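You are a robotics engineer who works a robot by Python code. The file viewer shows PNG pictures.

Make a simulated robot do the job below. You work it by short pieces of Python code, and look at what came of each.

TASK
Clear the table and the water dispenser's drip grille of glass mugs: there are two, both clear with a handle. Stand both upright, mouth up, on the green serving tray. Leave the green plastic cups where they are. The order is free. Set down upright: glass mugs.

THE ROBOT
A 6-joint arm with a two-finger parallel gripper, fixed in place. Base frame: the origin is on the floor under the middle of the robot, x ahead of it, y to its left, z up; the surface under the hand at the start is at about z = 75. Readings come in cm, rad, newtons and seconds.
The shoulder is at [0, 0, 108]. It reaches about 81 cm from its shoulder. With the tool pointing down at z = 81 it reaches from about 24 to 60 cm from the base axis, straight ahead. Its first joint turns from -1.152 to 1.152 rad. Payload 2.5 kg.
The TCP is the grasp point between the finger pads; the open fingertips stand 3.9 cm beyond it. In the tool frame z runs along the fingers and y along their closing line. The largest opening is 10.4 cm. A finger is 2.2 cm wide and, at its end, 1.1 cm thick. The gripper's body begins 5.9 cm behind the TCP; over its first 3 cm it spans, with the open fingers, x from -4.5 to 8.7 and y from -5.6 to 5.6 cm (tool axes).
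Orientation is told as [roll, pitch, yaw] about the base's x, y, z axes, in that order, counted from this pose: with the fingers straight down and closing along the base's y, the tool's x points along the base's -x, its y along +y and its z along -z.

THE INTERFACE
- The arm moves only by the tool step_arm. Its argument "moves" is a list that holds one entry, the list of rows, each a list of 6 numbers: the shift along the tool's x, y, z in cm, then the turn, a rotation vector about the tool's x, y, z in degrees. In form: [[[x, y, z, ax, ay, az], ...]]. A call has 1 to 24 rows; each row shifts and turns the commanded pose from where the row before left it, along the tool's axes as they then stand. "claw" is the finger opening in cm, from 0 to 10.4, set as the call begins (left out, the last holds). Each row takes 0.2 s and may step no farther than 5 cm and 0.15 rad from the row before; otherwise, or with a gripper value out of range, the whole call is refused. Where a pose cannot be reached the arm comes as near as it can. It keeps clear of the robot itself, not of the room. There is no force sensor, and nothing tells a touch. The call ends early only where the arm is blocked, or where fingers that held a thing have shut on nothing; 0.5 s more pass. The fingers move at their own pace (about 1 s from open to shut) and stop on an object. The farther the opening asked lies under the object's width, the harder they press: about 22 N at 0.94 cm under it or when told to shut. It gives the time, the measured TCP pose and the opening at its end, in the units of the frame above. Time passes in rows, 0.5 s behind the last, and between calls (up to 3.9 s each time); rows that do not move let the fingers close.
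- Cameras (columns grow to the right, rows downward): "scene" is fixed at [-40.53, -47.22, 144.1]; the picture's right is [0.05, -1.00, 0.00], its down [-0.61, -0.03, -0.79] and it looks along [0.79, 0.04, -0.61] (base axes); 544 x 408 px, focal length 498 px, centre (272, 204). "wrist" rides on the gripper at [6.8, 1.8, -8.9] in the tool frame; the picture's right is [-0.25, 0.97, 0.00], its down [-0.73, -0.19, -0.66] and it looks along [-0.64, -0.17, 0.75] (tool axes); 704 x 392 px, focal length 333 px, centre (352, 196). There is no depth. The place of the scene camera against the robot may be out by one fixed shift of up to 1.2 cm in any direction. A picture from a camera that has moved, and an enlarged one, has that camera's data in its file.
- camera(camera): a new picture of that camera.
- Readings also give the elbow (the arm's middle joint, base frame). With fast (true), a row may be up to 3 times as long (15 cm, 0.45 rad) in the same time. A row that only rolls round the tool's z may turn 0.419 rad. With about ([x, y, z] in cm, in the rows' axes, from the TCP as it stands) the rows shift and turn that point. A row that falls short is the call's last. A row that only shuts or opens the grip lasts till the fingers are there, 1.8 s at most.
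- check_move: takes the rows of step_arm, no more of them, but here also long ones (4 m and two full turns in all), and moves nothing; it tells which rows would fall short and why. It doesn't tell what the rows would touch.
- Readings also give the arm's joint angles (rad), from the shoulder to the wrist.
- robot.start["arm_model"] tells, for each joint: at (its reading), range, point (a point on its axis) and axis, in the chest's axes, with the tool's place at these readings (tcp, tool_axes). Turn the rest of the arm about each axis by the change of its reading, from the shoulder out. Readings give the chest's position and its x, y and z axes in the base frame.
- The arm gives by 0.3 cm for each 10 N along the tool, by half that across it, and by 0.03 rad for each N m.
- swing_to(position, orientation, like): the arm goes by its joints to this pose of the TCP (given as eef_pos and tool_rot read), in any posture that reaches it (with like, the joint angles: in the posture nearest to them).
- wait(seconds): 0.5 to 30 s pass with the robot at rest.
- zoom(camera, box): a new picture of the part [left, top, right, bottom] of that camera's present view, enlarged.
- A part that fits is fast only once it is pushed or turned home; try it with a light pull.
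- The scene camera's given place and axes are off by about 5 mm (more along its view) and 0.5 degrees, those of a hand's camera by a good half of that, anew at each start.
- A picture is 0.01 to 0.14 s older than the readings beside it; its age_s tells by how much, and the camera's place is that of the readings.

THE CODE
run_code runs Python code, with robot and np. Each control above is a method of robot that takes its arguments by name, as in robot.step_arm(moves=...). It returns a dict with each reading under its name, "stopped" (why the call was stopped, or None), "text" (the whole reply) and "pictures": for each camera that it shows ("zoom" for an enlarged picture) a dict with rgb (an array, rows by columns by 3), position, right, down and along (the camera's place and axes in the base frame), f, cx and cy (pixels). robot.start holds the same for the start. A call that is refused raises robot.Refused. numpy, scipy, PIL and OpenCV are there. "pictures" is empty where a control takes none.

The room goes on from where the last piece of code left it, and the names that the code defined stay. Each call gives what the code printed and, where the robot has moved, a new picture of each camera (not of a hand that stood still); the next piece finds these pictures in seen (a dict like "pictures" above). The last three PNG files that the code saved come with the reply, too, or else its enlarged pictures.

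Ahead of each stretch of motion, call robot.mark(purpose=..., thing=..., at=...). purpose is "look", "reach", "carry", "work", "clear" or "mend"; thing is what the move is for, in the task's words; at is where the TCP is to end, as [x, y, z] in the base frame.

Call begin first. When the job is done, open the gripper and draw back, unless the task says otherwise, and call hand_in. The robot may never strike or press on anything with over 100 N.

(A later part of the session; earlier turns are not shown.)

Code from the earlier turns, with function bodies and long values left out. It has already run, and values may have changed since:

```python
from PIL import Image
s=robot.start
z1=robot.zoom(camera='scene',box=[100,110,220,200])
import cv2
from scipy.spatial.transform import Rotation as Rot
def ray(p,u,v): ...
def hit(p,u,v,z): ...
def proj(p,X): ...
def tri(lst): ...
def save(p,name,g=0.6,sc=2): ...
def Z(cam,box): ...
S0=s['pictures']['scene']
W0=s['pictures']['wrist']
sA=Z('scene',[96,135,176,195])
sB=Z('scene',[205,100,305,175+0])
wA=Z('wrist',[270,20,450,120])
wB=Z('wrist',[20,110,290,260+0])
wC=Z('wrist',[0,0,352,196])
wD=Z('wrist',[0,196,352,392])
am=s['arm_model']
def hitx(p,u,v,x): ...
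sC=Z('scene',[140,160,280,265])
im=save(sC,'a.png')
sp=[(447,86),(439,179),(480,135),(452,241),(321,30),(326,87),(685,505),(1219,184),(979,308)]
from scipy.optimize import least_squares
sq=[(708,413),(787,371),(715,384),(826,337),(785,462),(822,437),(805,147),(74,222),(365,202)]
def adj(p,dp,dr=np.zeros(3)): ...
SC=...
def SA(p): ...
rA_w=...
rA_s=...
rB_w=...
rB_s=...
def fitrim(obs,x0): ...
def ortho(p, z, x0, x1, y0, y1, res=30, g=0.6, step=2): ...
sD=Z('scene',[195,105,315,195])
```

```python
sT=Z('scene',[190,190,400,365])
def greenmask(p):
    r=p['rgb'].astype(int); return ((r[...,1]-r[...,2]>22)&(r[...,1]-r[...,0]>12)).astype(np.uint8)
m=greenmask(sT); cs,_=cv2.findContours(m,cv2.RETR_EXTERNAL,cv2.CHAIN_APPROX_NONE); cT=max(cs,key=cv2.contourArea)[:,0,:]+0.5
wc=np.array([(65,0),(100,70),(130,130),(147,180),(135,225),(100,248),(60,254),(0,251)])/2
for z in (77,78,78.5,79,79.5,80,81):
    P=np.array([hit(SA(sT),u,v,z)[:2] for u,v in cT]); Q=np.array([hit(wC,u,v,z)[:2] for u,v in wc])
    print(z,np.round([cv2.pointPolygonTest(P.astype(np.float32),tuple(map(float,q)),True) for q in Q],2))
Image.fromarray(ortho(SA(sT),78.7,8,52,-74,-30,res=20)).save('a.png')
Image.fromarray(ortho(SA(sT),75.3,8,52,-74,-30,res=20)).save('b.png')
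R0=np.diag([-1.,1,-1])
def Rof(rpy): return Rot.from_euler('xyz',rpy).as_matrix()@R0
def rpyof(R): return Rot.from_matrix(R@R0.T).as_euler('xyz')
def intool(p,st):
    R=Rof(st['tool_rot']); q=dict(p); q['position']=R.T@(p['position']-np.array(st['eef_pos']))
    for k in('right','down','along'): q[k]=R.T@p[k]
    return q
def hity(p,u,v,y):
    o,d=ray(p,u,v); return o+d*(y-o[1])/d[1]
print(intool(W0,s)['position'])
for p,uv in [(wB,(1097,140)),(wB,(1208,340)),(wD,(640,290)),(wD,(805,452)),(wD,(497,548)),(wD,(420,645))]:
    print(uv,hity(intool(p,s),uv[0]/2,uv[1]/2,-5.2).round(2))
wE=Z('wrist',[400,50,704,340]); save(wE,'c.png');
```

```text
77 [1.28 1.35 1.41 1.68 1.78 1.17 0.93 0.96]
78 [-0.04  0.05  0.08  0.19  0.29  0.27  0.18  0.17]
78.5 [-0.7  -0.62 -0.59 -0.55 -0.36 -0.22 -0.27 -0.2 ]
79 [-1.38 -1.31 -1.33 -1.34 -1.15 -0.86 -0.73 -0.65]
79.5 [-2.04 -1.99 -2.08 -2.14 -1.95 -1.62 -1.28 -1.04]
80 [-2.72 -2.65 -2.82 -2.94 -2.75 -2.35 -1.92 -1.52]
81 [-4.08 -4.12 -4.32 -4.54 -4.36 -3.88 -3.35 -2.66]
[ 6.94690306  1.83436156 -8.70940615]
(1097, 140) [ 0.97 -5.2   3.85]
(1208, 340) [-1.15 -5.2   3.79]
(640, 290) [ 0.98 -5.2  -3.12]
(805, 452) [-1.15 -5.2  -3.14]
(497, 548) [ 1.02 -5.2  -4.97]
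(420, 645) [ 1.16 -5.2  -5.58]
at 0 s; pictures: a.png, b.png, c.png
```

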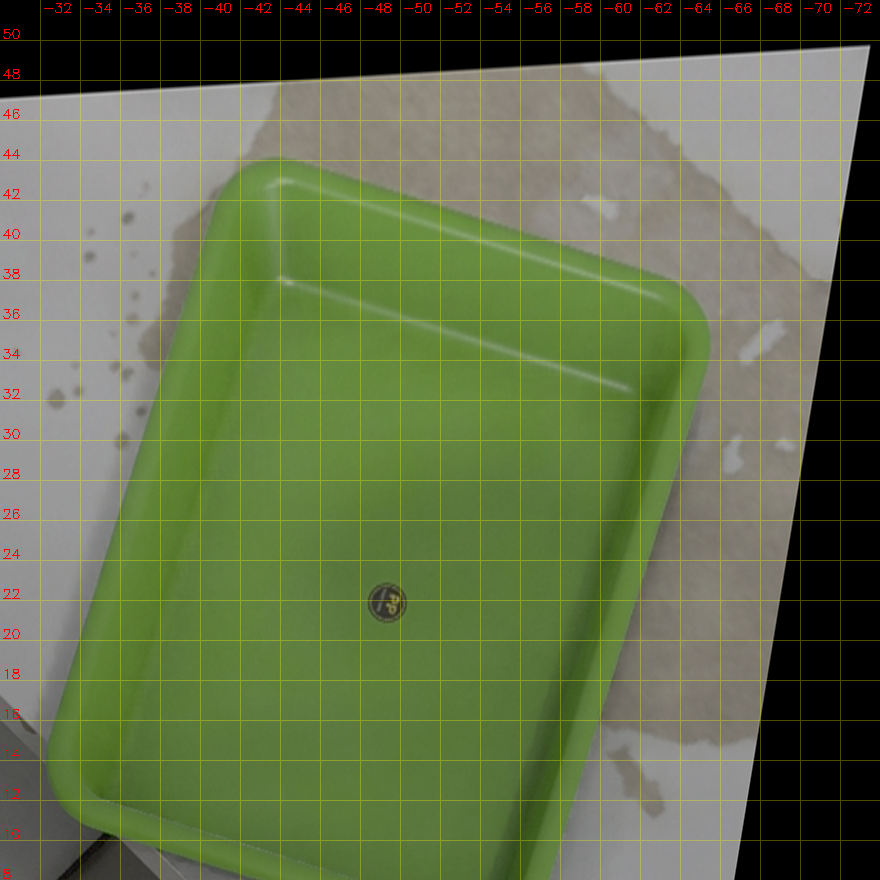

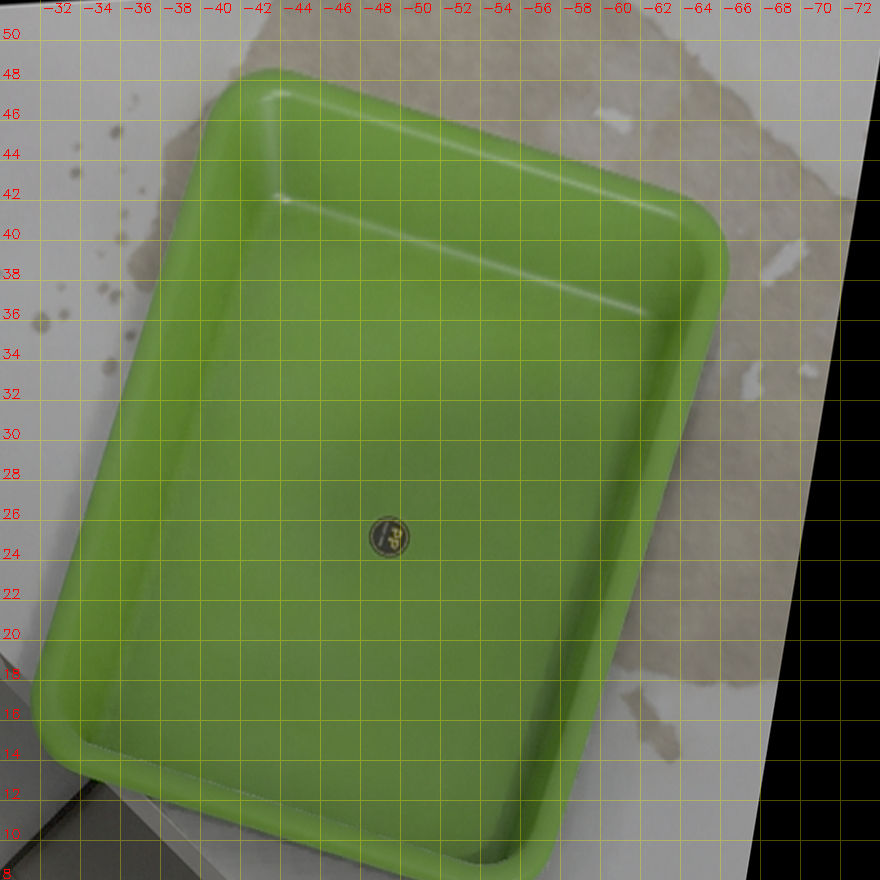

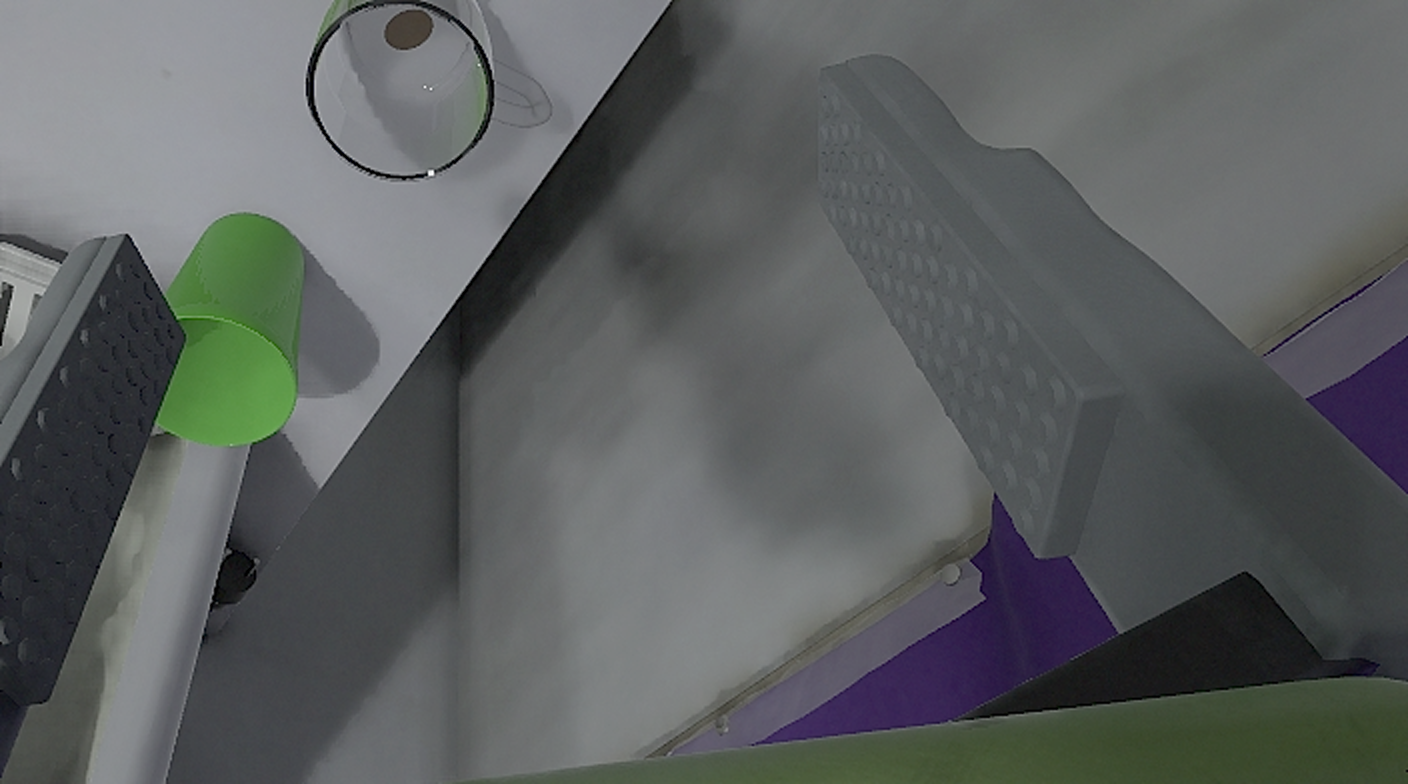

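```python
CH=np.array(s['chest position']); AX=np.array(am['axis']); PT=np.array(am['point']); Q0=np.array(am['at']); RNG=np.array(am['range'])
def fk(q):
    p=np.array(am['tcp']); R=np.array(am['tool_axes']).T
    for i in range(6,-1,-1):
        if i==2: continue
        Ri=Rot.from_rotvec(AX[i]/np.linalg.norm(AX[i])*(q[i]-Q0[i])).as_matrix()
        p=PT[i]+Ri@(p-PT[i]); R=Ri@R
    return p+CH,R
idx=[0,1,3,4,5,6]
def ik(p,R,q0):
    def res(x):
        q=np.zeros(7);q[idx]=x; pp,RR=fk(q)
        return np.r_[pp-p,20*Rot.from_matrix(RR@R.T).as_rotvec()]
    r=least_squares(res,np.clip(np.array(q0)[idx],RNG[idx,0]+1e-4,RNG[idx,1]-1e-4),bounds=(RNG[idx,0],RNG[idx,1]))
    q=np.zeros(7);q[idx]=r.x; return q,np.linalg.norm(r.fun)
def Rht(h,lean): # heading deg, lean from straight down toward heading
    return Rot.from_euler('z',h,degrees=True).as_matrix()@Rot.from_euler('y',-lean,degrees=True).as_matrix()@R0
A=np.array([54.2,-10.55]); B=np.array([59.87,-38.23])
for z in (79.5,80.5,81.3):
    X=hit(wA,905/2,560/2,z); d=X[:2]-A; print('hA',z,np.hypot(*d).round(2),np.degrees(np.arctan2(d[1],d[0])).round(1))
X,e=tri([(SA(sB),354/2,462/2),(wB,617/2,292/2)]); d=X[:2]-B; print('hB glint',X,e,np.hypot(*d),np.degrees(np.arctan2(d[1],d[0])))
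X,e=tri([(SA(sB),330/2,590/2),(wB,700/2,200/2)]); d=X[:2]-B; print('hB low',X,e,np.hypot(*d),np.degrees(np.arctan2(d[1],d[0])))
zc=z1['pictures']['zoom']
print('cup',fitrim([(SA(zc),[(341,78),(362,49),(405,36),(460,41),(485,66),(465,93),(410,106),(360,98)]),(wE,np.array([(190,316),(250,325),(290,365),(296,400),(270,436),(225,446),(175,434)])/2)],[63,-21,86,4]))
for name,p,R in [('A',[54.2,-10.55,82.5],Rht(25,0)),('Apl',[25,-44.5,82.8],Rht(-25,0)),('B',[56.3,-32,85.5],Rht(-60,35)),('Bpl',[30,-49,82],Rht(-60,35))]:
    q,e=ik(np.array(p),R,Q0); print(name,q.round(2),round(e,3))
print(robot.check_move(moves=[[[-6.2,-3.9,25,0,0,-25]]])['text'])
```

```text
hA 79.5 6.38 57.4
hA 80.5 6.16 61.0
hA 81.3 6.0 64.0
hB glint [ 56.56366289 -34.15046923  85.46660962] [np.float64(0.0363408787400919), np.float64(0.03634087874009397)] 5.251136669117784 129.02372767433556
hB low [ 56.3640088  -33.52030935  82.3831658 ] [np.float64(0.0028850189211560985), np.float64(0.0028850189211232914)] 5.87138486564513 126.66476004016619
cup (array([ 63.76, -22.16,  85.46,   3.85]), np.float64(0.11))
A [ 0.19  1.21  0.    1.   -0.3   1.1  -0.93] 0.0
Apl [ 1.06  1.08  0.    1.29 -0.24  0.89 -0.86] 0.0
B [ 0.41  1.21  0.    1.02 -0.91  0.6   1.08] 0.0
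Bpl [ 1.01  1.07  0.    1.57 -2.86  0.12  2.83] 0.259
every row is in reach
at 0 s; pictures: scene, wrist
```

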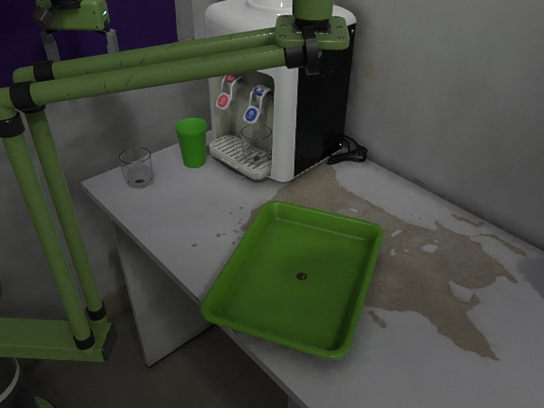

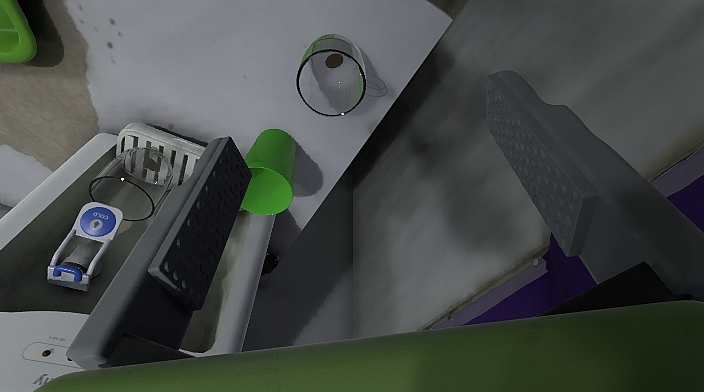

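```python
from scipy.spatial.transform import Slerp
from scipy.special import comb
cmd=[np.array(s['eef_pos']),Rof(s['tool_rot'])]
def bez(P,n=400):
    P=np.array(P,float);k=len(P)-1;t=np.linspace(0,1,n)[:,None]
    return sum(comb(k,i)*t**i*(1-t)**(k-i)*P[i] for i in range(k+1))
def plan(ctrl,R1,n,rot=(0,1),start=None):
    p0,Ra=start or cmd
    C=bez([p0]+list(ctrl)); L=np.r_[0,np.cumsum(np.linalg.norm(np.diff(C,axis=0),axis=1))]
    t=np.arange(1,n+1)/n; u=0.85*(3*t**2-2*t**3)+0.15*t
    P=np.stack([np.interp(u*L[-1],L,C[:,i]) for i in range(3)],1)
    w=np.clip((u-rot[0])/(rot[1]-rot[0]),0,1)
    Rs=Slerp([0,1],Rot.from_matrix([Ra,R1]))(w).as_matrix()
    return list(zip(P,Rs))
def rows_of(path,start=None):
    p,R=start or cmd; out=[]
    for p1,R1 in path:
        out.append([float(v) for v in np.r_[R.T@(p1-p),Rot.from_matrix(R.T@R1).as_rotvec(degrees=True)]]); p,R=p1,R1
    return out
last=s
def report(path,start=None,q=None):
    r=np.array(rows_of(path,start)); print('max step',np.linalg.norm(r[:,:3],axis=1).max().round(2),'max turn',np.linalg.norm(r[:,3:],axis=1).max().round(2))
    q=np.array(last['joint angles']) if q is None else q
    for p,R in path:
        q,e=ik(p,R,q); print(p.round(1),q.round(2),round(e,2))
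    return q
def go(path,claw=None):
    global cmd,last
    kw={} if claw is None else {'claw':claw}
    r=robot.step_arm(moves=[rows_of(path)],**kw); cmd=[path[-1][0].copy(),path[-1][1].copy()]; last=r
    print('stopped',r['stopped'],'pos',r['eef_pos'],'want',cmd[0].round(2),'rot',r['tool_rot'],rpyof(cmd[1]).round(3),'w',r['width'],r['joint angles'])
    return r
path=plan([[54.2,-10.55,102],[54.2,-10.55,96],[54.2,-10.55,82.5]],Rht(22,0),11,rot=(0,0.75))
print(robot.check_move(moves=[rows_of(path)])['text'])
robot.mark(purpose='reach',thing='glass mug on the table',at=[54.2,-10.55,82.5])
r1=go(path)
```

```text
every row is in reach
stopped None pos [54.28, -10.68, 82.33] want [ 54.2  -10.55  82.5 ] rot [-0.002, 0.0, 0.381] [0.    0.    0.384] w 10.39 [0.192, 1.211, 0.0, 0.99, -0.298, 1.101, -0.871]
at 3 s; pictures: scene, wrist
```

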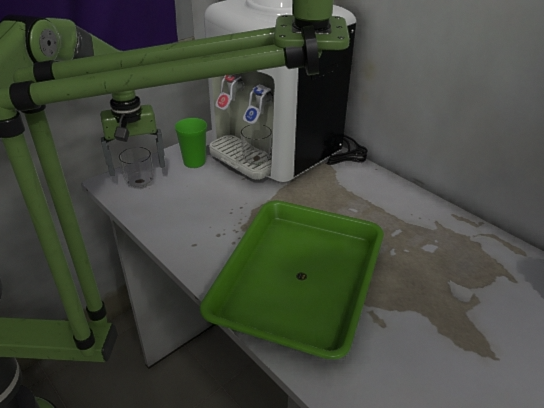

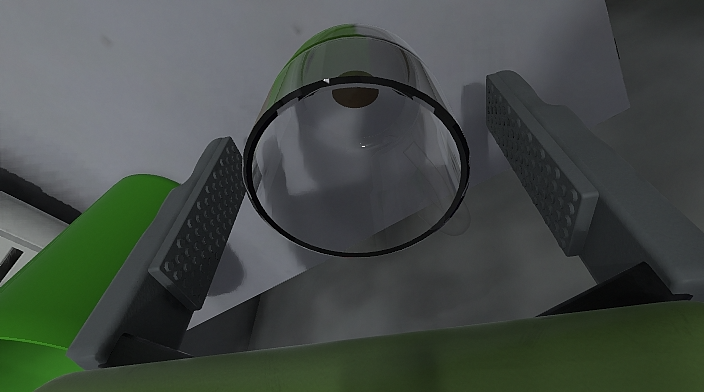

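```python
W1=seen['wrist']; print(W1['position'])
rA1=np.array([(243,165),(252,128),(280,97),(325,79),(360,75),(410,86),(450,115),(470,160),(455,210),(410,246),(355,257),(300,245),(258,210)])
print(fitrim([(W1,rA1),(wA,rA_w)],[54,-10,83,4]))
print(fitrim([(W1,rA1),(wA,rA_w),(SA(sA),rA_s)],[54,-10,83,4]))
w1a=Z('wrist',[0,0,352,196]); save(w1a,'a.png')
s1=Z('scene',[85,95,215,195]); im=save(s1,'b.png')
R=Rof(r1['tool_rot'])
for y in (-5.2,5.2):
    for x in (1.1,):
        q=proj(SA(s1),np.array(r1['eef_pos'])+R@[x,y,3.85])[0]*2; cv2.circle(im,tuple(int(t) for t in q),3,(255,0,0),-1)
Image.fromarray(im).save('b.png')
print(tri([(W1,297,30),(wC,1219/2,184/2)]),tri([(W1,107,42),(wC,979/2,308/2)]))
```

```text
[ 47.41 -11.44  91.23]
(array([ 54.05, -10.45,  83.  ,   3.57]), np.float64(0.07))
(array([ 54.25, -10.51,  82.6 ,   3.64]), np.float64(0.29))
(array([ 51.40111775, -13.15679305,  76.53991093]), [np.float64(0.07172151392379683), np.float64(0.07172151392378814)]) (array([ 53.40473902, -21.99773411,  75.06173632]), [np.float64(0.07748055125522796), np.float64(0.07748055125524564)])
at 3 s; pictures: a.png, b.png
```

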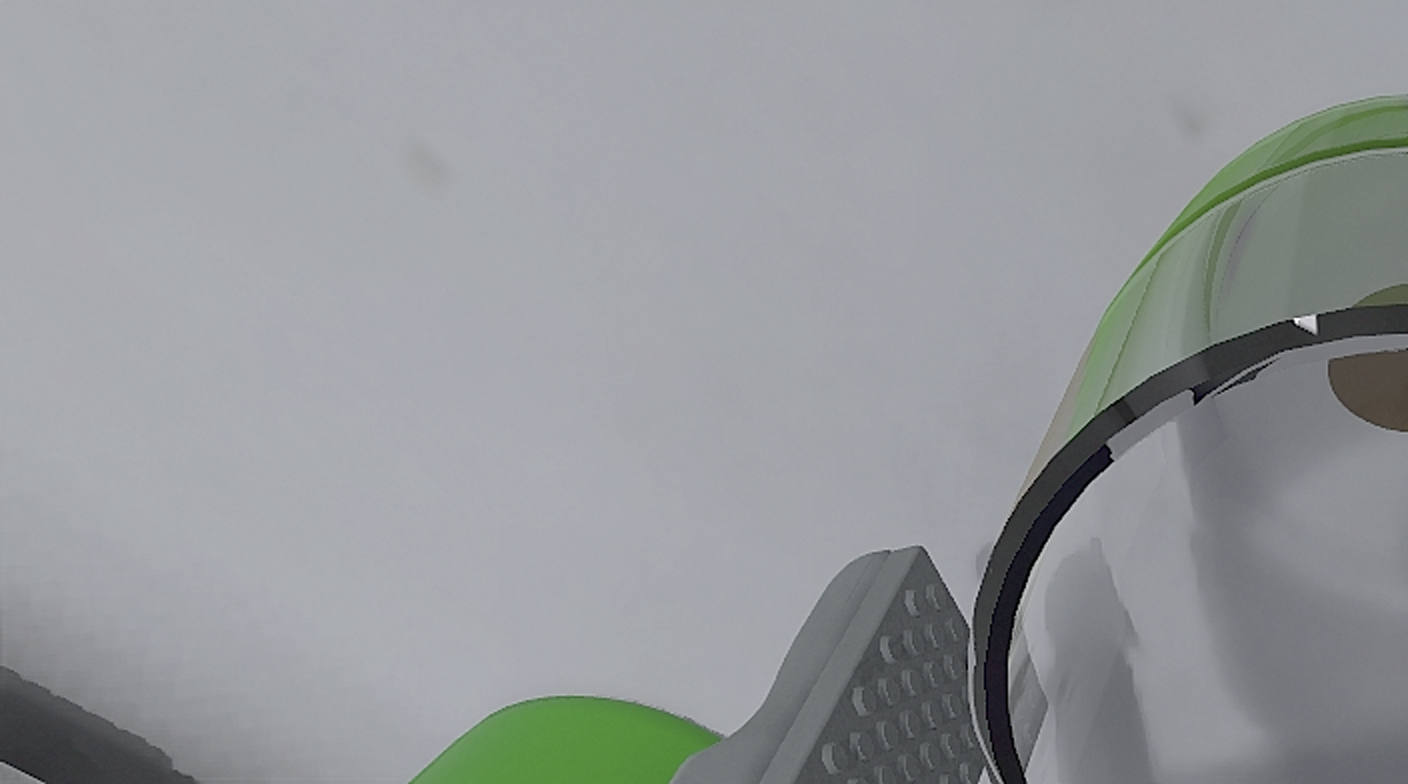

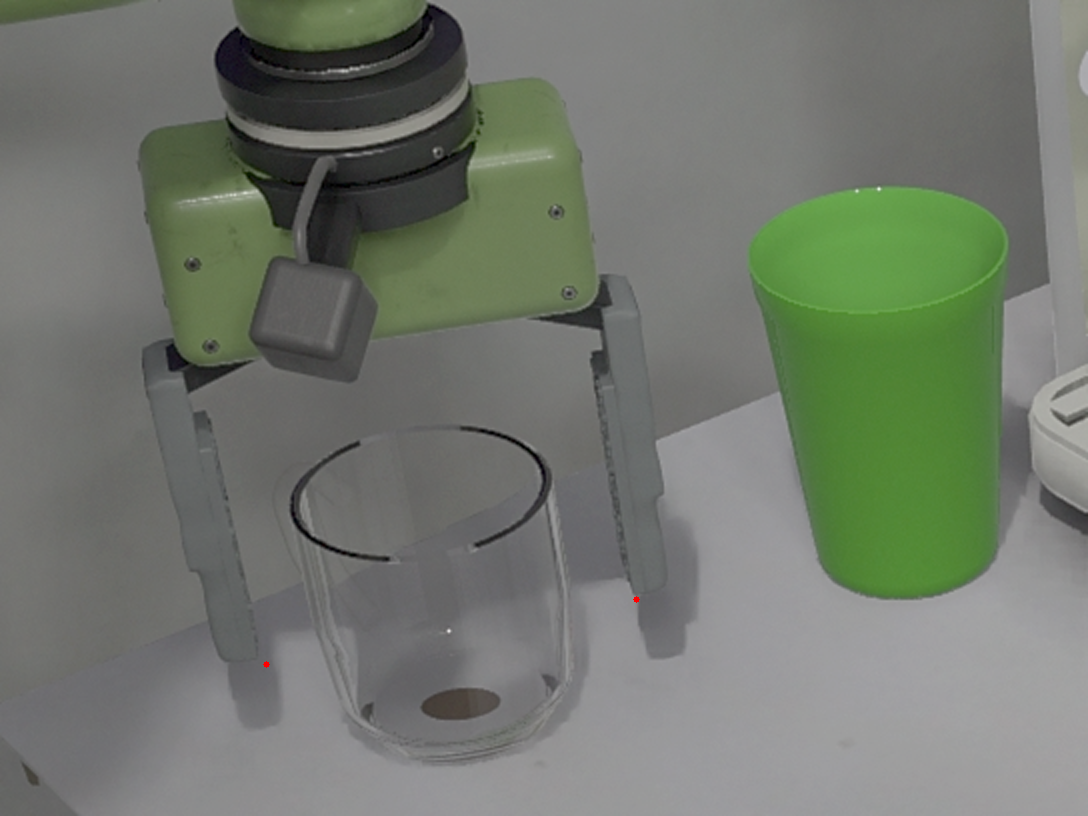

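```python
r2=go([(cmd[0],cmd[1])],claw=6.2)
s2=Z('scene',[85,95,215,195]); save(s2,'b.png');
```

```text
stopped None pos [54.29, -10.66, 82.32] want [ 54.2  -10.55  82.5 ] rot [-0.002, 0.0, 0.381] [0.    0.    0.384] w 7.24 [0.192, 1.211, 0.0, 0.99, -0.298, 1.101, -0.871]
at 4 s; pictures: scene, wrist, b.png
```

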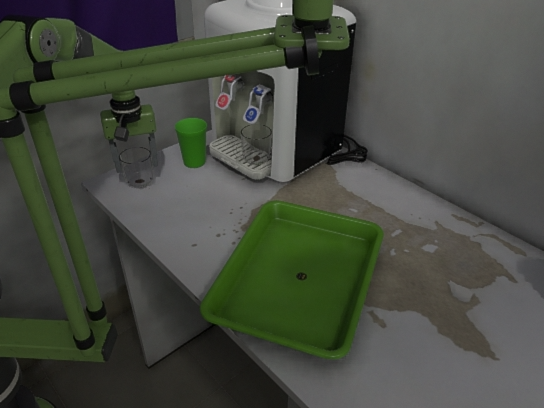

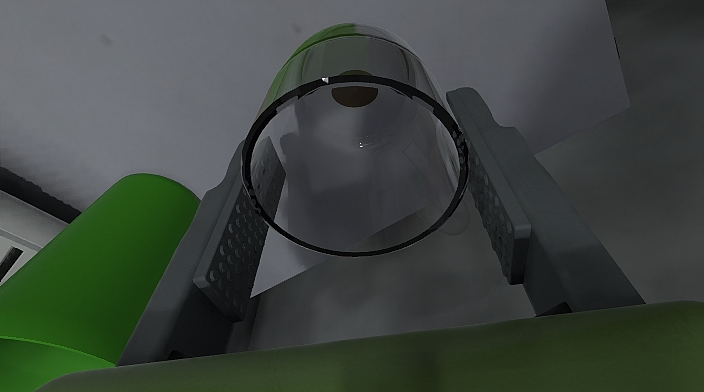

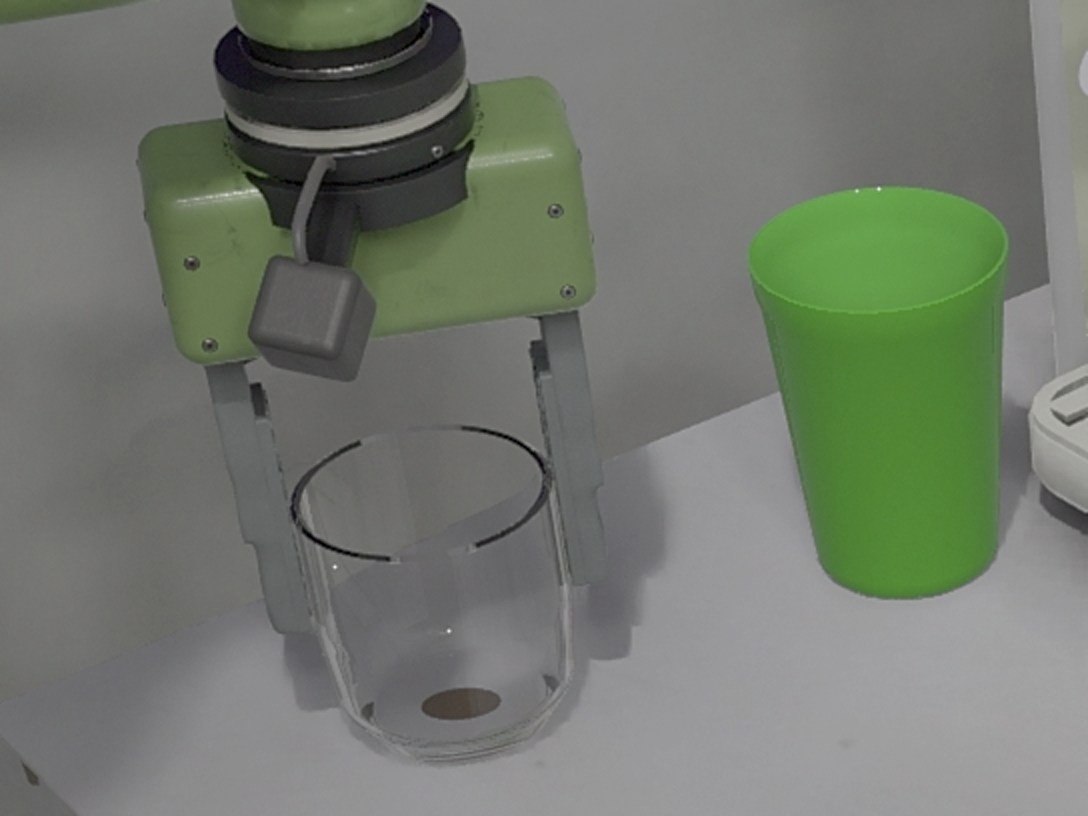

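```python
W2=seen['wrist']; T2=intool(W2,r2)
print(hity(T2,445,92,3.62),hity(T2,514,233,3.62),hity(T2,206,280,-3.62))
PA=[24.0,-45.8]
path=plan([[54.2,-10.55,96],[47,-20,93],[31,-38,93],PA+[97],PA+[85.0]],Rht(15,0),22,rot=(0.15,0.85))
q=report(path)
c=robot.check_move(moves=[rows_of(path)])['text']; print(c)
if c.startswith('every row'):
    robot.mark(purpose='carry',thing='glass mug from the table',at=PA+[82.7])
    r3=go(path)
```

```text
[1.50388644 3.62       1.43420605] [ 1.39082331  3.62       -4.63216419] [ 0.59420312 -3.62       -3.85280682]
max step 3.68 max turn 0.65
[ 54.2 -10.6  83.2] [ 0.19  1.19  0.    1.   -0.3   1.11 -0.88] 0.0
[ 54.1 -10.6  84.4] [ 0.2   1.17  0.    1.01 -0.31  1.13 -0.89] 0.0
[ 53.9 -10.9  86.1] [ 0.2   1.13  0.    1.03 -0.31  1.15 -0.9 ] 0.0
[ 53.4 -11.6  88. ] [ 0.22  1.08  0.    1.06 -0.32  1.17 -0.92] 0.0
[ 52.3 -12.9  89.9] [ 0.24  1.02  0.    1.11 -0.32  1.18 -0.95] 0.0
[ 50.7 -14.9  91.2] [ 0.29  0.97  0.    1.18 -0.32  1.17 -0.98] 0.0
[ 48.8 -17.2  92.1] [ 0.34  0.92  0.    1.25 -0.31  1.14 -1.02] 0.0
[ 46.7 -19.7  92.7] [ 0.4   0.88  0.    1.31 -0.3   1.11 -1.06] 0.0
[ 44.4 -22.4  93.1] [ 0.47  0.84  0.    1.37 -0.29  1.09 -1.11] 0.0
[ 42.1 -25.2  93.3] [ 0.54  0.82  0.    1.41 -0.29  1.07 -1.16] 0.0
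[ 39.7 -28.   93.5] [ 0.62  0.8   0.    1.44 -0.28  1.05 -1.22] 0.0
[ 37.3 -30.7  93.6] [ 0.69  0.8   0.    1.45 -0.28  1.05 -1.28] 0.0
[ 34.9 -33.5  93.6] [ 0.77  0.8   0.    1.44 -0.28  1.05 -1.35] 0.0
[ 32.6 -36.1  93.4] [ 0.84  0.81  0.    1.43 -0.28  1.06 -1.41] 0.0
[ 30.4 -38.6  93.2] [ 0.91  0.83  0.    1.4  -0.29  1.07 -1.47] 0.0
[ 28.3 -41.   92.7] [ 0.97  0.85  0.    1.37 -0.29  1.08 -1.53] 0.0
[ 26.5 -43.   91.8] [ 1.02  0.89  0.    1.33 -0.29  1.08 -1.57] 0.0
[ 25.1 -44.5  90.4] [ 1.06  0.93  0.    1.29 -0.29  1.07 -1.61] 0.0
[ 24.4 -45.4  88.6] [ 1.08  0.98  0.    1.27 -0.28  1.04 -1.62] 0.0
[ 24.1 -45.7  86.9] [ 1.09  1.01  0.    1.27 -0.27  1.01 -1.62] 0.0
[ 24.  -45.8  85.7] [ 1.09  1.04  0.    1.26 -0.26  0.98 -1.61] 0.0
[ 24.  -45.8  85. ] [ 1.09  1.05  0.    1.26 -0.26  0.97 -1.61] 0.0
every row is in reach
stopped stopped in row 8: the held thing left the tool; the commanded pose is now the measured one pos [47.54, -18.73, 92.46] want [ 24.  -45.8  85. ] rot [0.001, -0.007, 0.366] [0.    0.    0.262] w 6.24 [0.377, 0.888, 0.0, 1.3, -0.295, 1.11, -1.047]
at 6 s; pictures: scene, wrist
```

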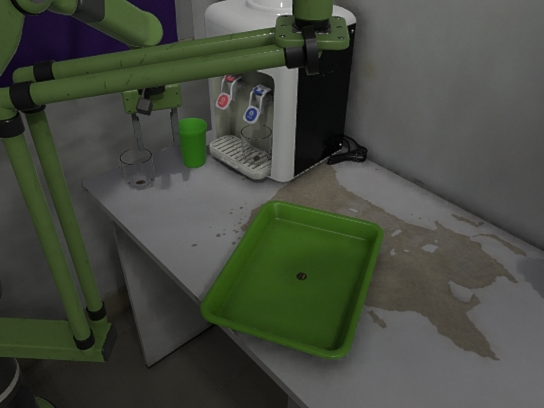

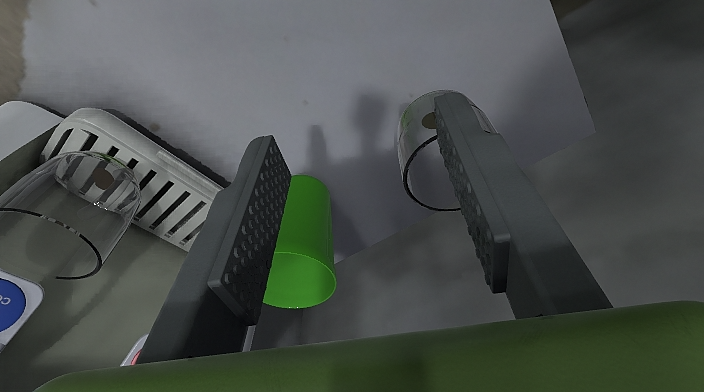

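```python
print(r3['text'])
cmd=[np.array(r3['eef_pos']),Rof(r3['tool_rot'])]
W3=seen['wrist']
s3=Z('scene',[96,135,176,195]); save(s3,'a.png')
w3a=Z('wrist',[320,70,600,226]); save(w3a,'b.png')
w3b=Z('wrist',[0,100,352,296]); save(w3b,'c.png');
```

```text
clock: 5.7
eef_pos: [47.54, -18.73, 92.46]
tool_rot: [0.001, -0.007, 0.366]
width: 6.24
joint angles: [0.377, 0.888, 0.0, 1.3, -0.295, 1.11, -1.047]
elbow: [25.29, -10.17, 126.66]
joints allow a turn about the tool's z of: [4.014, -1.92]
chest position: [0.03, 0.09, 108.04]
chest axes: [[1.0, 0.0, 0.0], [0.0, 1.0, 0.0], [0.0, 0.0, 1.0]]
stopped in row 8: the held thing left the tool; the commanded pose is now the measured one
at 6 s; pictures: a.png, b.png, c.png
```

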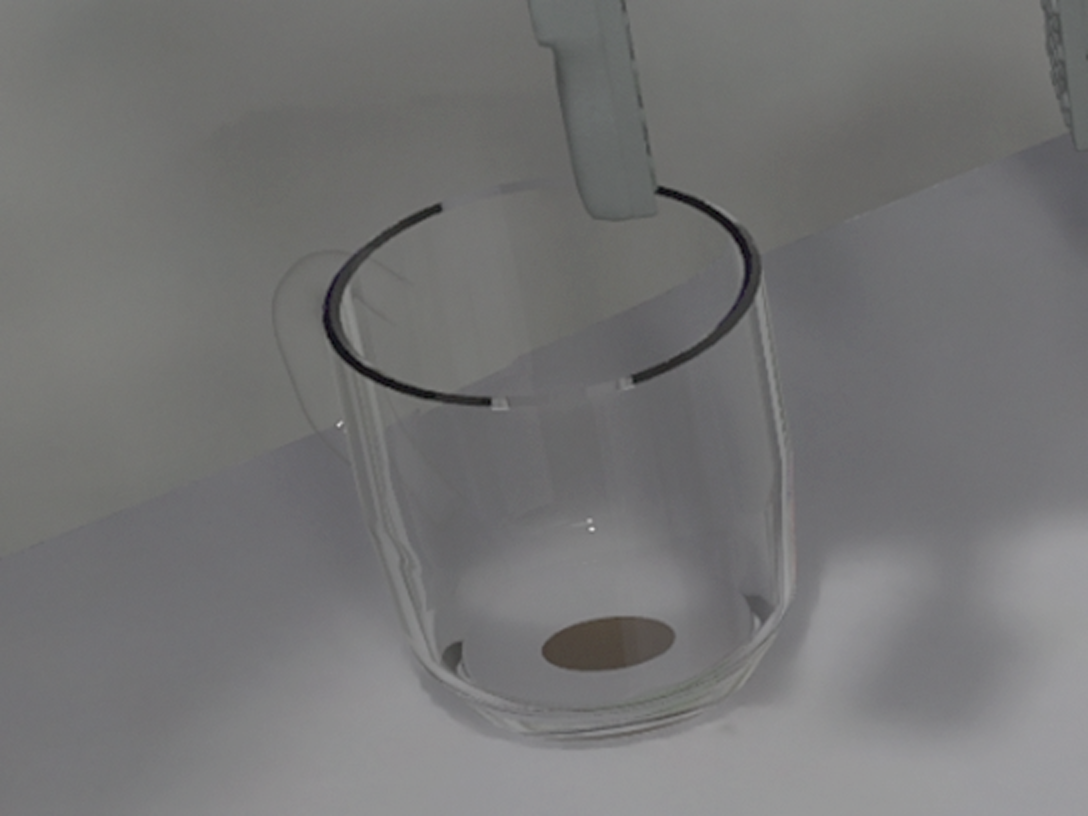

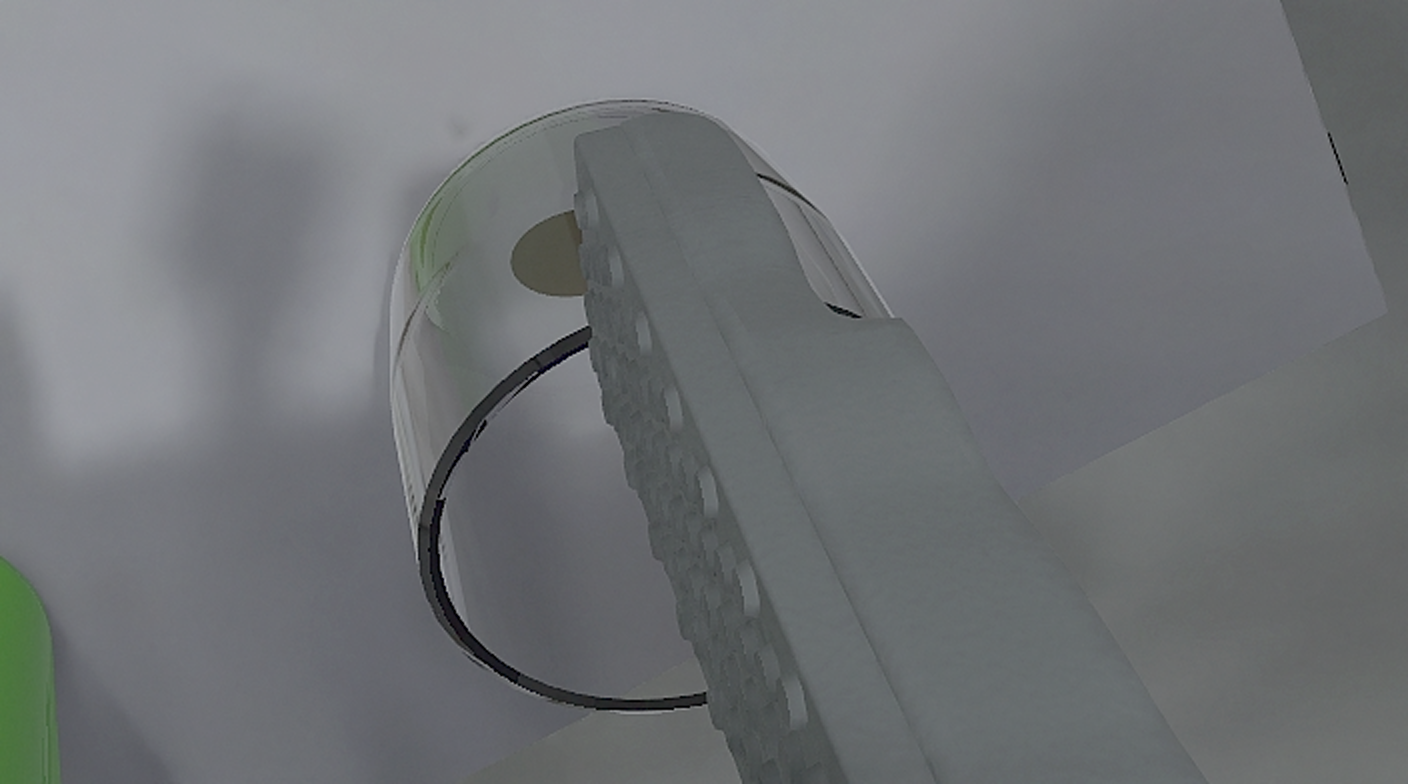

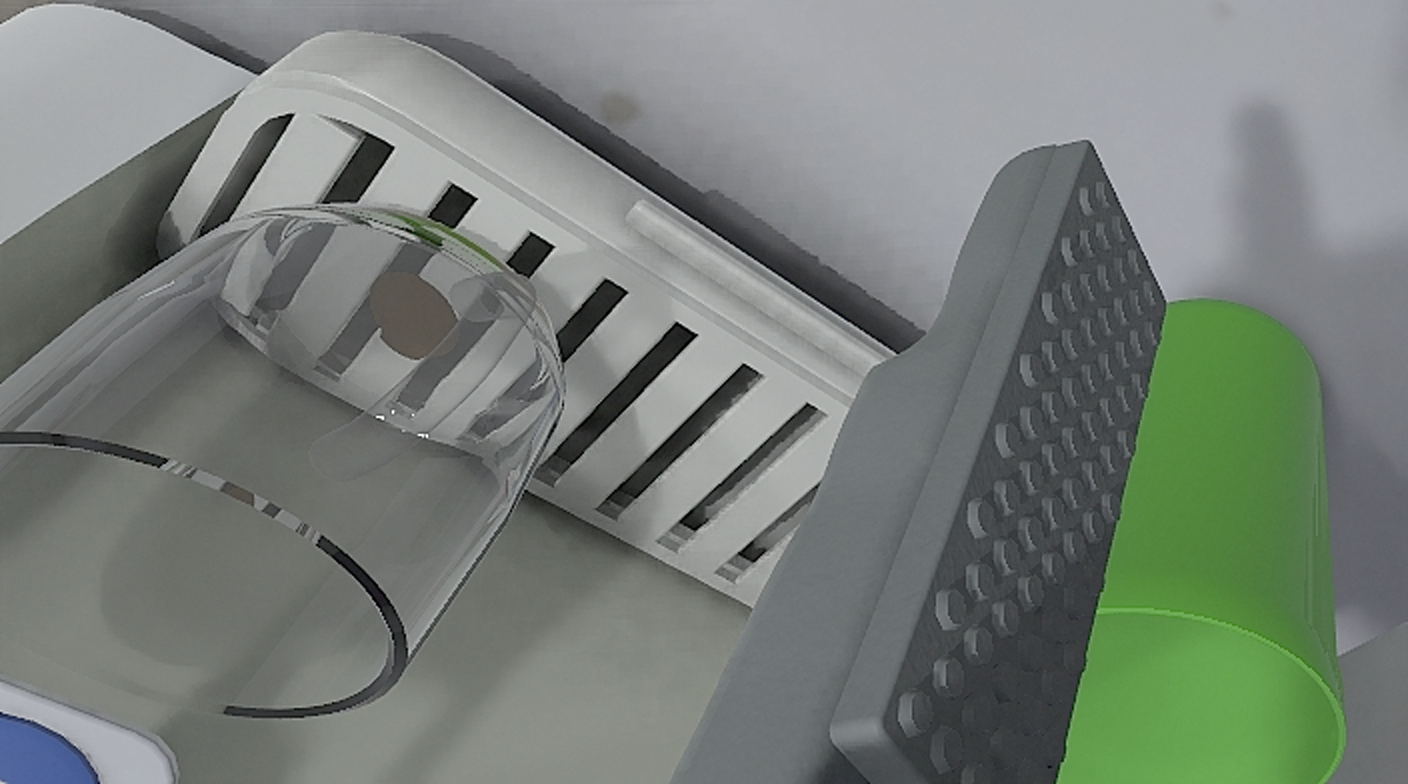

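```python
rA3_s=np.array([(323,315),(350,258),(441,203),(520,183),(658,186),(725,210),(762,268),(728,335),(634,384),(495,407),(410,393),(345,357)])/2
rA3_w=np.array([(590,328),(535,356),(470,415),(430,485),(418,540),(435,610),(490,672),(560,703),(630,712),(705,706)])/2
rB3_w=np.array([(0,431),(80,437),(165,458),(245,488),(322,535),(380,590),(408,655),(385,697),(310,717),(225,715)])/2
def WA(p,st,x):
    R=Rof(st['tool_rot']); return adj(p,R@x[:3],R@x[3:6])
def rimres(p,uv,c,r):
    out=[]
    for u,v in uv:
        X=hit(p,u,v,c[2]); out.append(np.hypot(*(X[:2]-c[:2]))-r)
    return np.array(out)
def ptres(p,uv,X):
    o,d=ray(p,*uv); return np.cross(X-o,d)
def unpack(x): return x[:6],x[6:12],x[12:14],x[14:16],x[16],x[17:20],x[20],x[21],x[22:].reshape(-1,2)
def res(x):
    w,sc,a0,a1,za,b,r,zt,SP=unpack(x); o=[]
    S=lambda p:adj(p,sc[:3],sc[3:])
    o+=[rimres(WA(wA,s,w),rA_w,np.r_[a0,za],r)/.1,rimres(WA(W1,r1,w),rA1,np.r_[a0,za],r)/.07,rimres(S(sA),rA_s,np.r_[a0,za],r)/.1]
    o+=[rimres(WA(w3a,r3,w),rA3_w,np.r_[a1,za],r)/.1,rimres(S(s3),rA3_s,np.r_[a1,za],r)/.1]
    o+=[rimres(WA(wB,s,w),rB_w,b,r)/.1,rimres(WA(w3b,r3,w),rB3_w,b,r)/.1,rimres(S(sB),rB_s,b,r)/.1]
    for i in range(9):
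        X=np.r_[SP[i],zt]; o+=[ptres(WA(wC,s,w),np.array(sp[i])/2,X)/.1,ptres(S(sC),np.array(sq[i])/2,X)/.1]
    for i,p,st,uv in [(7,w1a,r1,(1191,122)),(8,w1a,r1,(428,166)),(7,w3a,r3,(458,126)),(6,w3b,r3,(619,107)),(8,w3b,r3,(1222,9))]:
        o+=[ptres(WA(p,st,w),np.array(uv)/2,np.r_[SP[i],zt])/.07]
    R=Rof(s['tool_rot']);P=np.array(s['eef_pos'])
    for p,uv,X in [(wB,(1097,140),[1.1,-5.2,3.9]),(wB,(1208,340),[-1.1,-5.2,3.9]),(wE,(821,69),[1.1,5.2,3.9]),(wE,(819,200),[-1.1,5.2,3.9])]:
        o+=[ptres(WA(p,s,w),np.array(uv)/2,P+R@X)/.1]
    o+=[w[:3]/.25,w[3:]/.005,sc[:3]/.9,sc[3:]/.009]
    return np.concatenate(o)
x0=np.r_[np.zeros(6),SC,A,A,82.6,B,86.5,3.63,75,np.array([hit(wC,a[0]/2,a[1]/2,75)[:2] for a in sp]).ravel()]
ba=least_squares(res,x0); print(ba.cost,len(ba.fun))
for v in unpack(ba.x)[:-1]: print(np.round(v,3))
WX=ba.x[:6].copy(); SC=ba.x[6:12].copy()
for p,st,uv,y in [(wB,s,(1097,140),-5.2),(wE,s,(821,69),5.2),(W2,r2,(890,184),3.62),(w3a,r3,(575,136),3.12),(w3b,r3,(1088,141),-3.12),(w3b,r3,(1166,303),-3.12)]:
    T=intool(WA(p,st,WX),st); print(st['width'],hity(T,uv[0]/2,uv[1]/2,y).round(2),hitx(T,uv[0]/2,uv[1]/2,1.05).round(2))
```

```text
14.171472740579604 189
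[ 0.007 -0.19   0.326 -0.001 -0.003 -0.003]
[-0.213  0.33  -0.37  -0.007  0.002  0.002]
[ 54.187 -10.57 ]
[ 53.827 -10.86 ]
82.667
[ 59.875 -37.969  86.679]
3.588
75.111
10.39 [ 1.05 -5.2   3.88] [ 1.05 -5.2   3.87]
10.39 [1.22 5.2  3.55] [1.05 5.31 3.9 ]
7.24 [1.01 3.62 2.68] [1.05 3.61 2.6 ]
6.24 [1.53 3.12 1.76] [1.05 3.25 2.7 ]
6.24 [ 0.83 -3.12  3.14] [ 1.05 -2.94  2.71]
6.24 [-1.29 -3.12  3.15] [ 1.05 -1.71 -0.23]
at 6 s; pictures: none, as the robot has not moved
```

```python
A=[53.78,-10.82]
path=plan([[52.5,-12.4,92.5],A+[92],A+[88],A+[80.3]],Rht(35,0),9,rot=(0,0.55))
q=report(path)
robot.mark(purpose='mend',thing='glass mug on the table',at=A+[80.3])
r4=go(path,claw=10.4)
```

```text
max step 3.06 max turn 3.85
[ 48.1 -18.   92.5] [ 0.36  0.9   0.    1.28 -0.3   1.13 -1.06] 0.0
[ 49.3 -16.5  92.4] [ 0.33  0.92  0.    1.24 -0.31  1.15 -1.07] 0.0
[ 50.8 -14.5  92.2] [ 0.28  0.95  0.    1.18 -0.32  1.19 -1.1 ] 0.0
[ 52.6 -12.3  91.3] [ 0.23  1.    0.    1.1  -0.33  1.22 -1.12] 0.0
[ 53.5 -11.1  88.6] [ 0.21  1.07  0.    1.06 -0.33  1.19 -1.14] 0.0
[ 53.7 -10.9  85.7] [ 0.2   1.13  0.    1.04 -0.31  1.13 -1.12] 0.0
[ 53.8 -10.8  83.1] [ 0.2   1.18  0.    1.03 -0.29  1.09 -1.1 ] 0.0
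[ 53.8 -10.8  81.2] [ 0.2   1.22  0.    1.02 -0.28  1.05 -1.09] 0.0
[ 53.8 -10.8  80.3] [ 0.2   1.24  0.    1.01 -0.28  1.04 -1.09] 0.0
stopped None pos [53.77, -10.8, 80.18] want [ 53.78 -10.82  80.3 ] rot [-0.002, -0.003, 0.608] [0.    0.    0.611] w 10.33 [0.197, 1.243, 0.0, 1.012, -0.276, 1.033, -1.086]
at 8 s; pictures: scene, wrist
```

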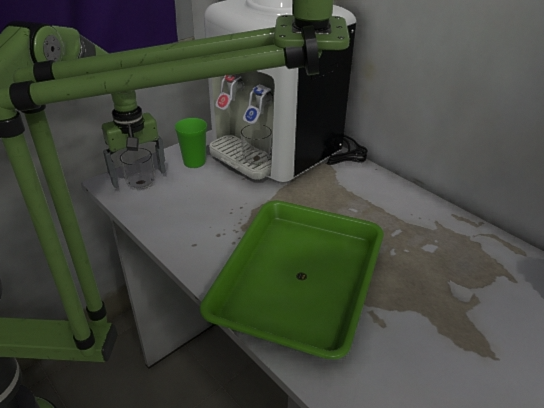

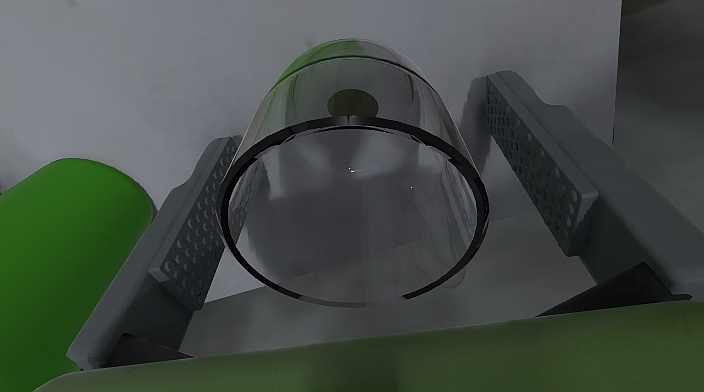

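```python
W4=seen['wrist']
rA4=np.array([(218,205),(232,168),(275,131),(330,116),(390,119),(450,143),(482,180),(489,215),(468,263),(405,299),(350,308),(295,299),(240,263)])
def fitc(p,uv,x0,r=3.59):
    f=least_squares(lambda c:rimres(p,uv,c,r),x0); return f.x.round(2),np.abs(f.fun).max().round(2)
c,e=fitc(WA(W4,r4,WX),rA4,[54,-11,82.6]); print(c,e)
if np.hypot(*(c[:2]-r4['eef_pos'][:2]))<0.45:
    r5=go([(cmd[0],cmd[1])],claw=0)
    W5=r5['pictures']['wrist']; s5=Z('scene',[85,115,195,198]); save(s5,'a.png')
    robot.mark(purpose='carry',thing='glass mug from the table',at=PA+[80.6])
    r6=go(plan([A+[81.8]],cmd[1],3))
    s6=Z('scene',[85,115,195,198]); save(s6,'b.png'); save(W5,'c.png',sc=1)
```

```text
[ 53.77 -10.93  82.79] 0.08
stopped None pos [53.78, -10.82, 80.19] want [ 53.78 -10.82  80.3 ] rot [-0.002, -0.003, 0.608] [0.    0.    0.611] w 7.18 [0.199, 1.243, 0.0, 1.012, -0.274, 1.033, -1.086]
Traceback (most recent call last):
  File "code17", line 9, in <module>
    W5=r5['pictures']['wrist']; s5=Z('scene',[85,115,195,198]); save(s5,'a.png')
       ~~~~~~~~~~~~~~^^^^^^^^^
KeyError: 'wrist'
at 9 s; pictures: scene, wrist
```

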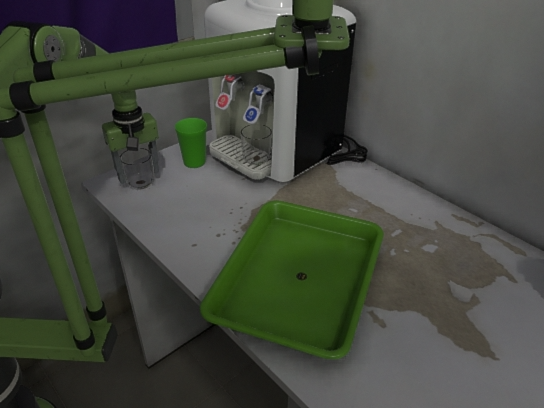

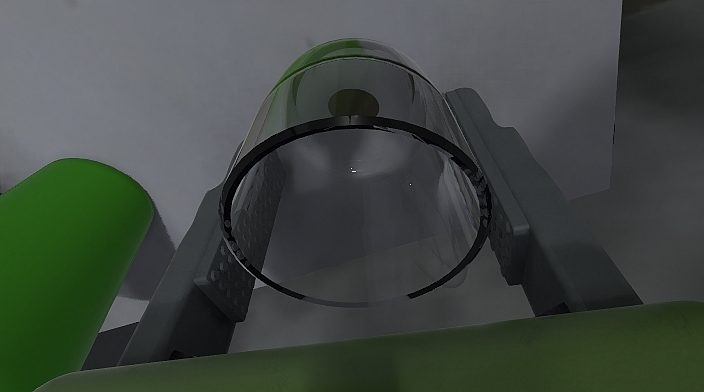

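```python
W5=seen['wrist']; s5=Z('scene',[85,115,195,198]); save(s5,'a.png')
robot.mark(purpose='carry',thing='glass mug from the table',at=PA+[80.6])
r6=go(plan([A+[82.2]],cmd[1],3))
s6=Z('scene',[85,115,195,198]); save(s6,'b.png');
```

```text
stopped None pos [53.7, -10.85, 82.05] want [ 53.78 -10.82  82.2 ] rot [-0.002, -0.003, 0.608] [0.    0.    0.611] w 7.18 [0.201, 1.199, 0.0, 1.033, -0.283, 1.059, -1.094]
at 10 s; pictures: scene, wrist, a.png, b.png
```

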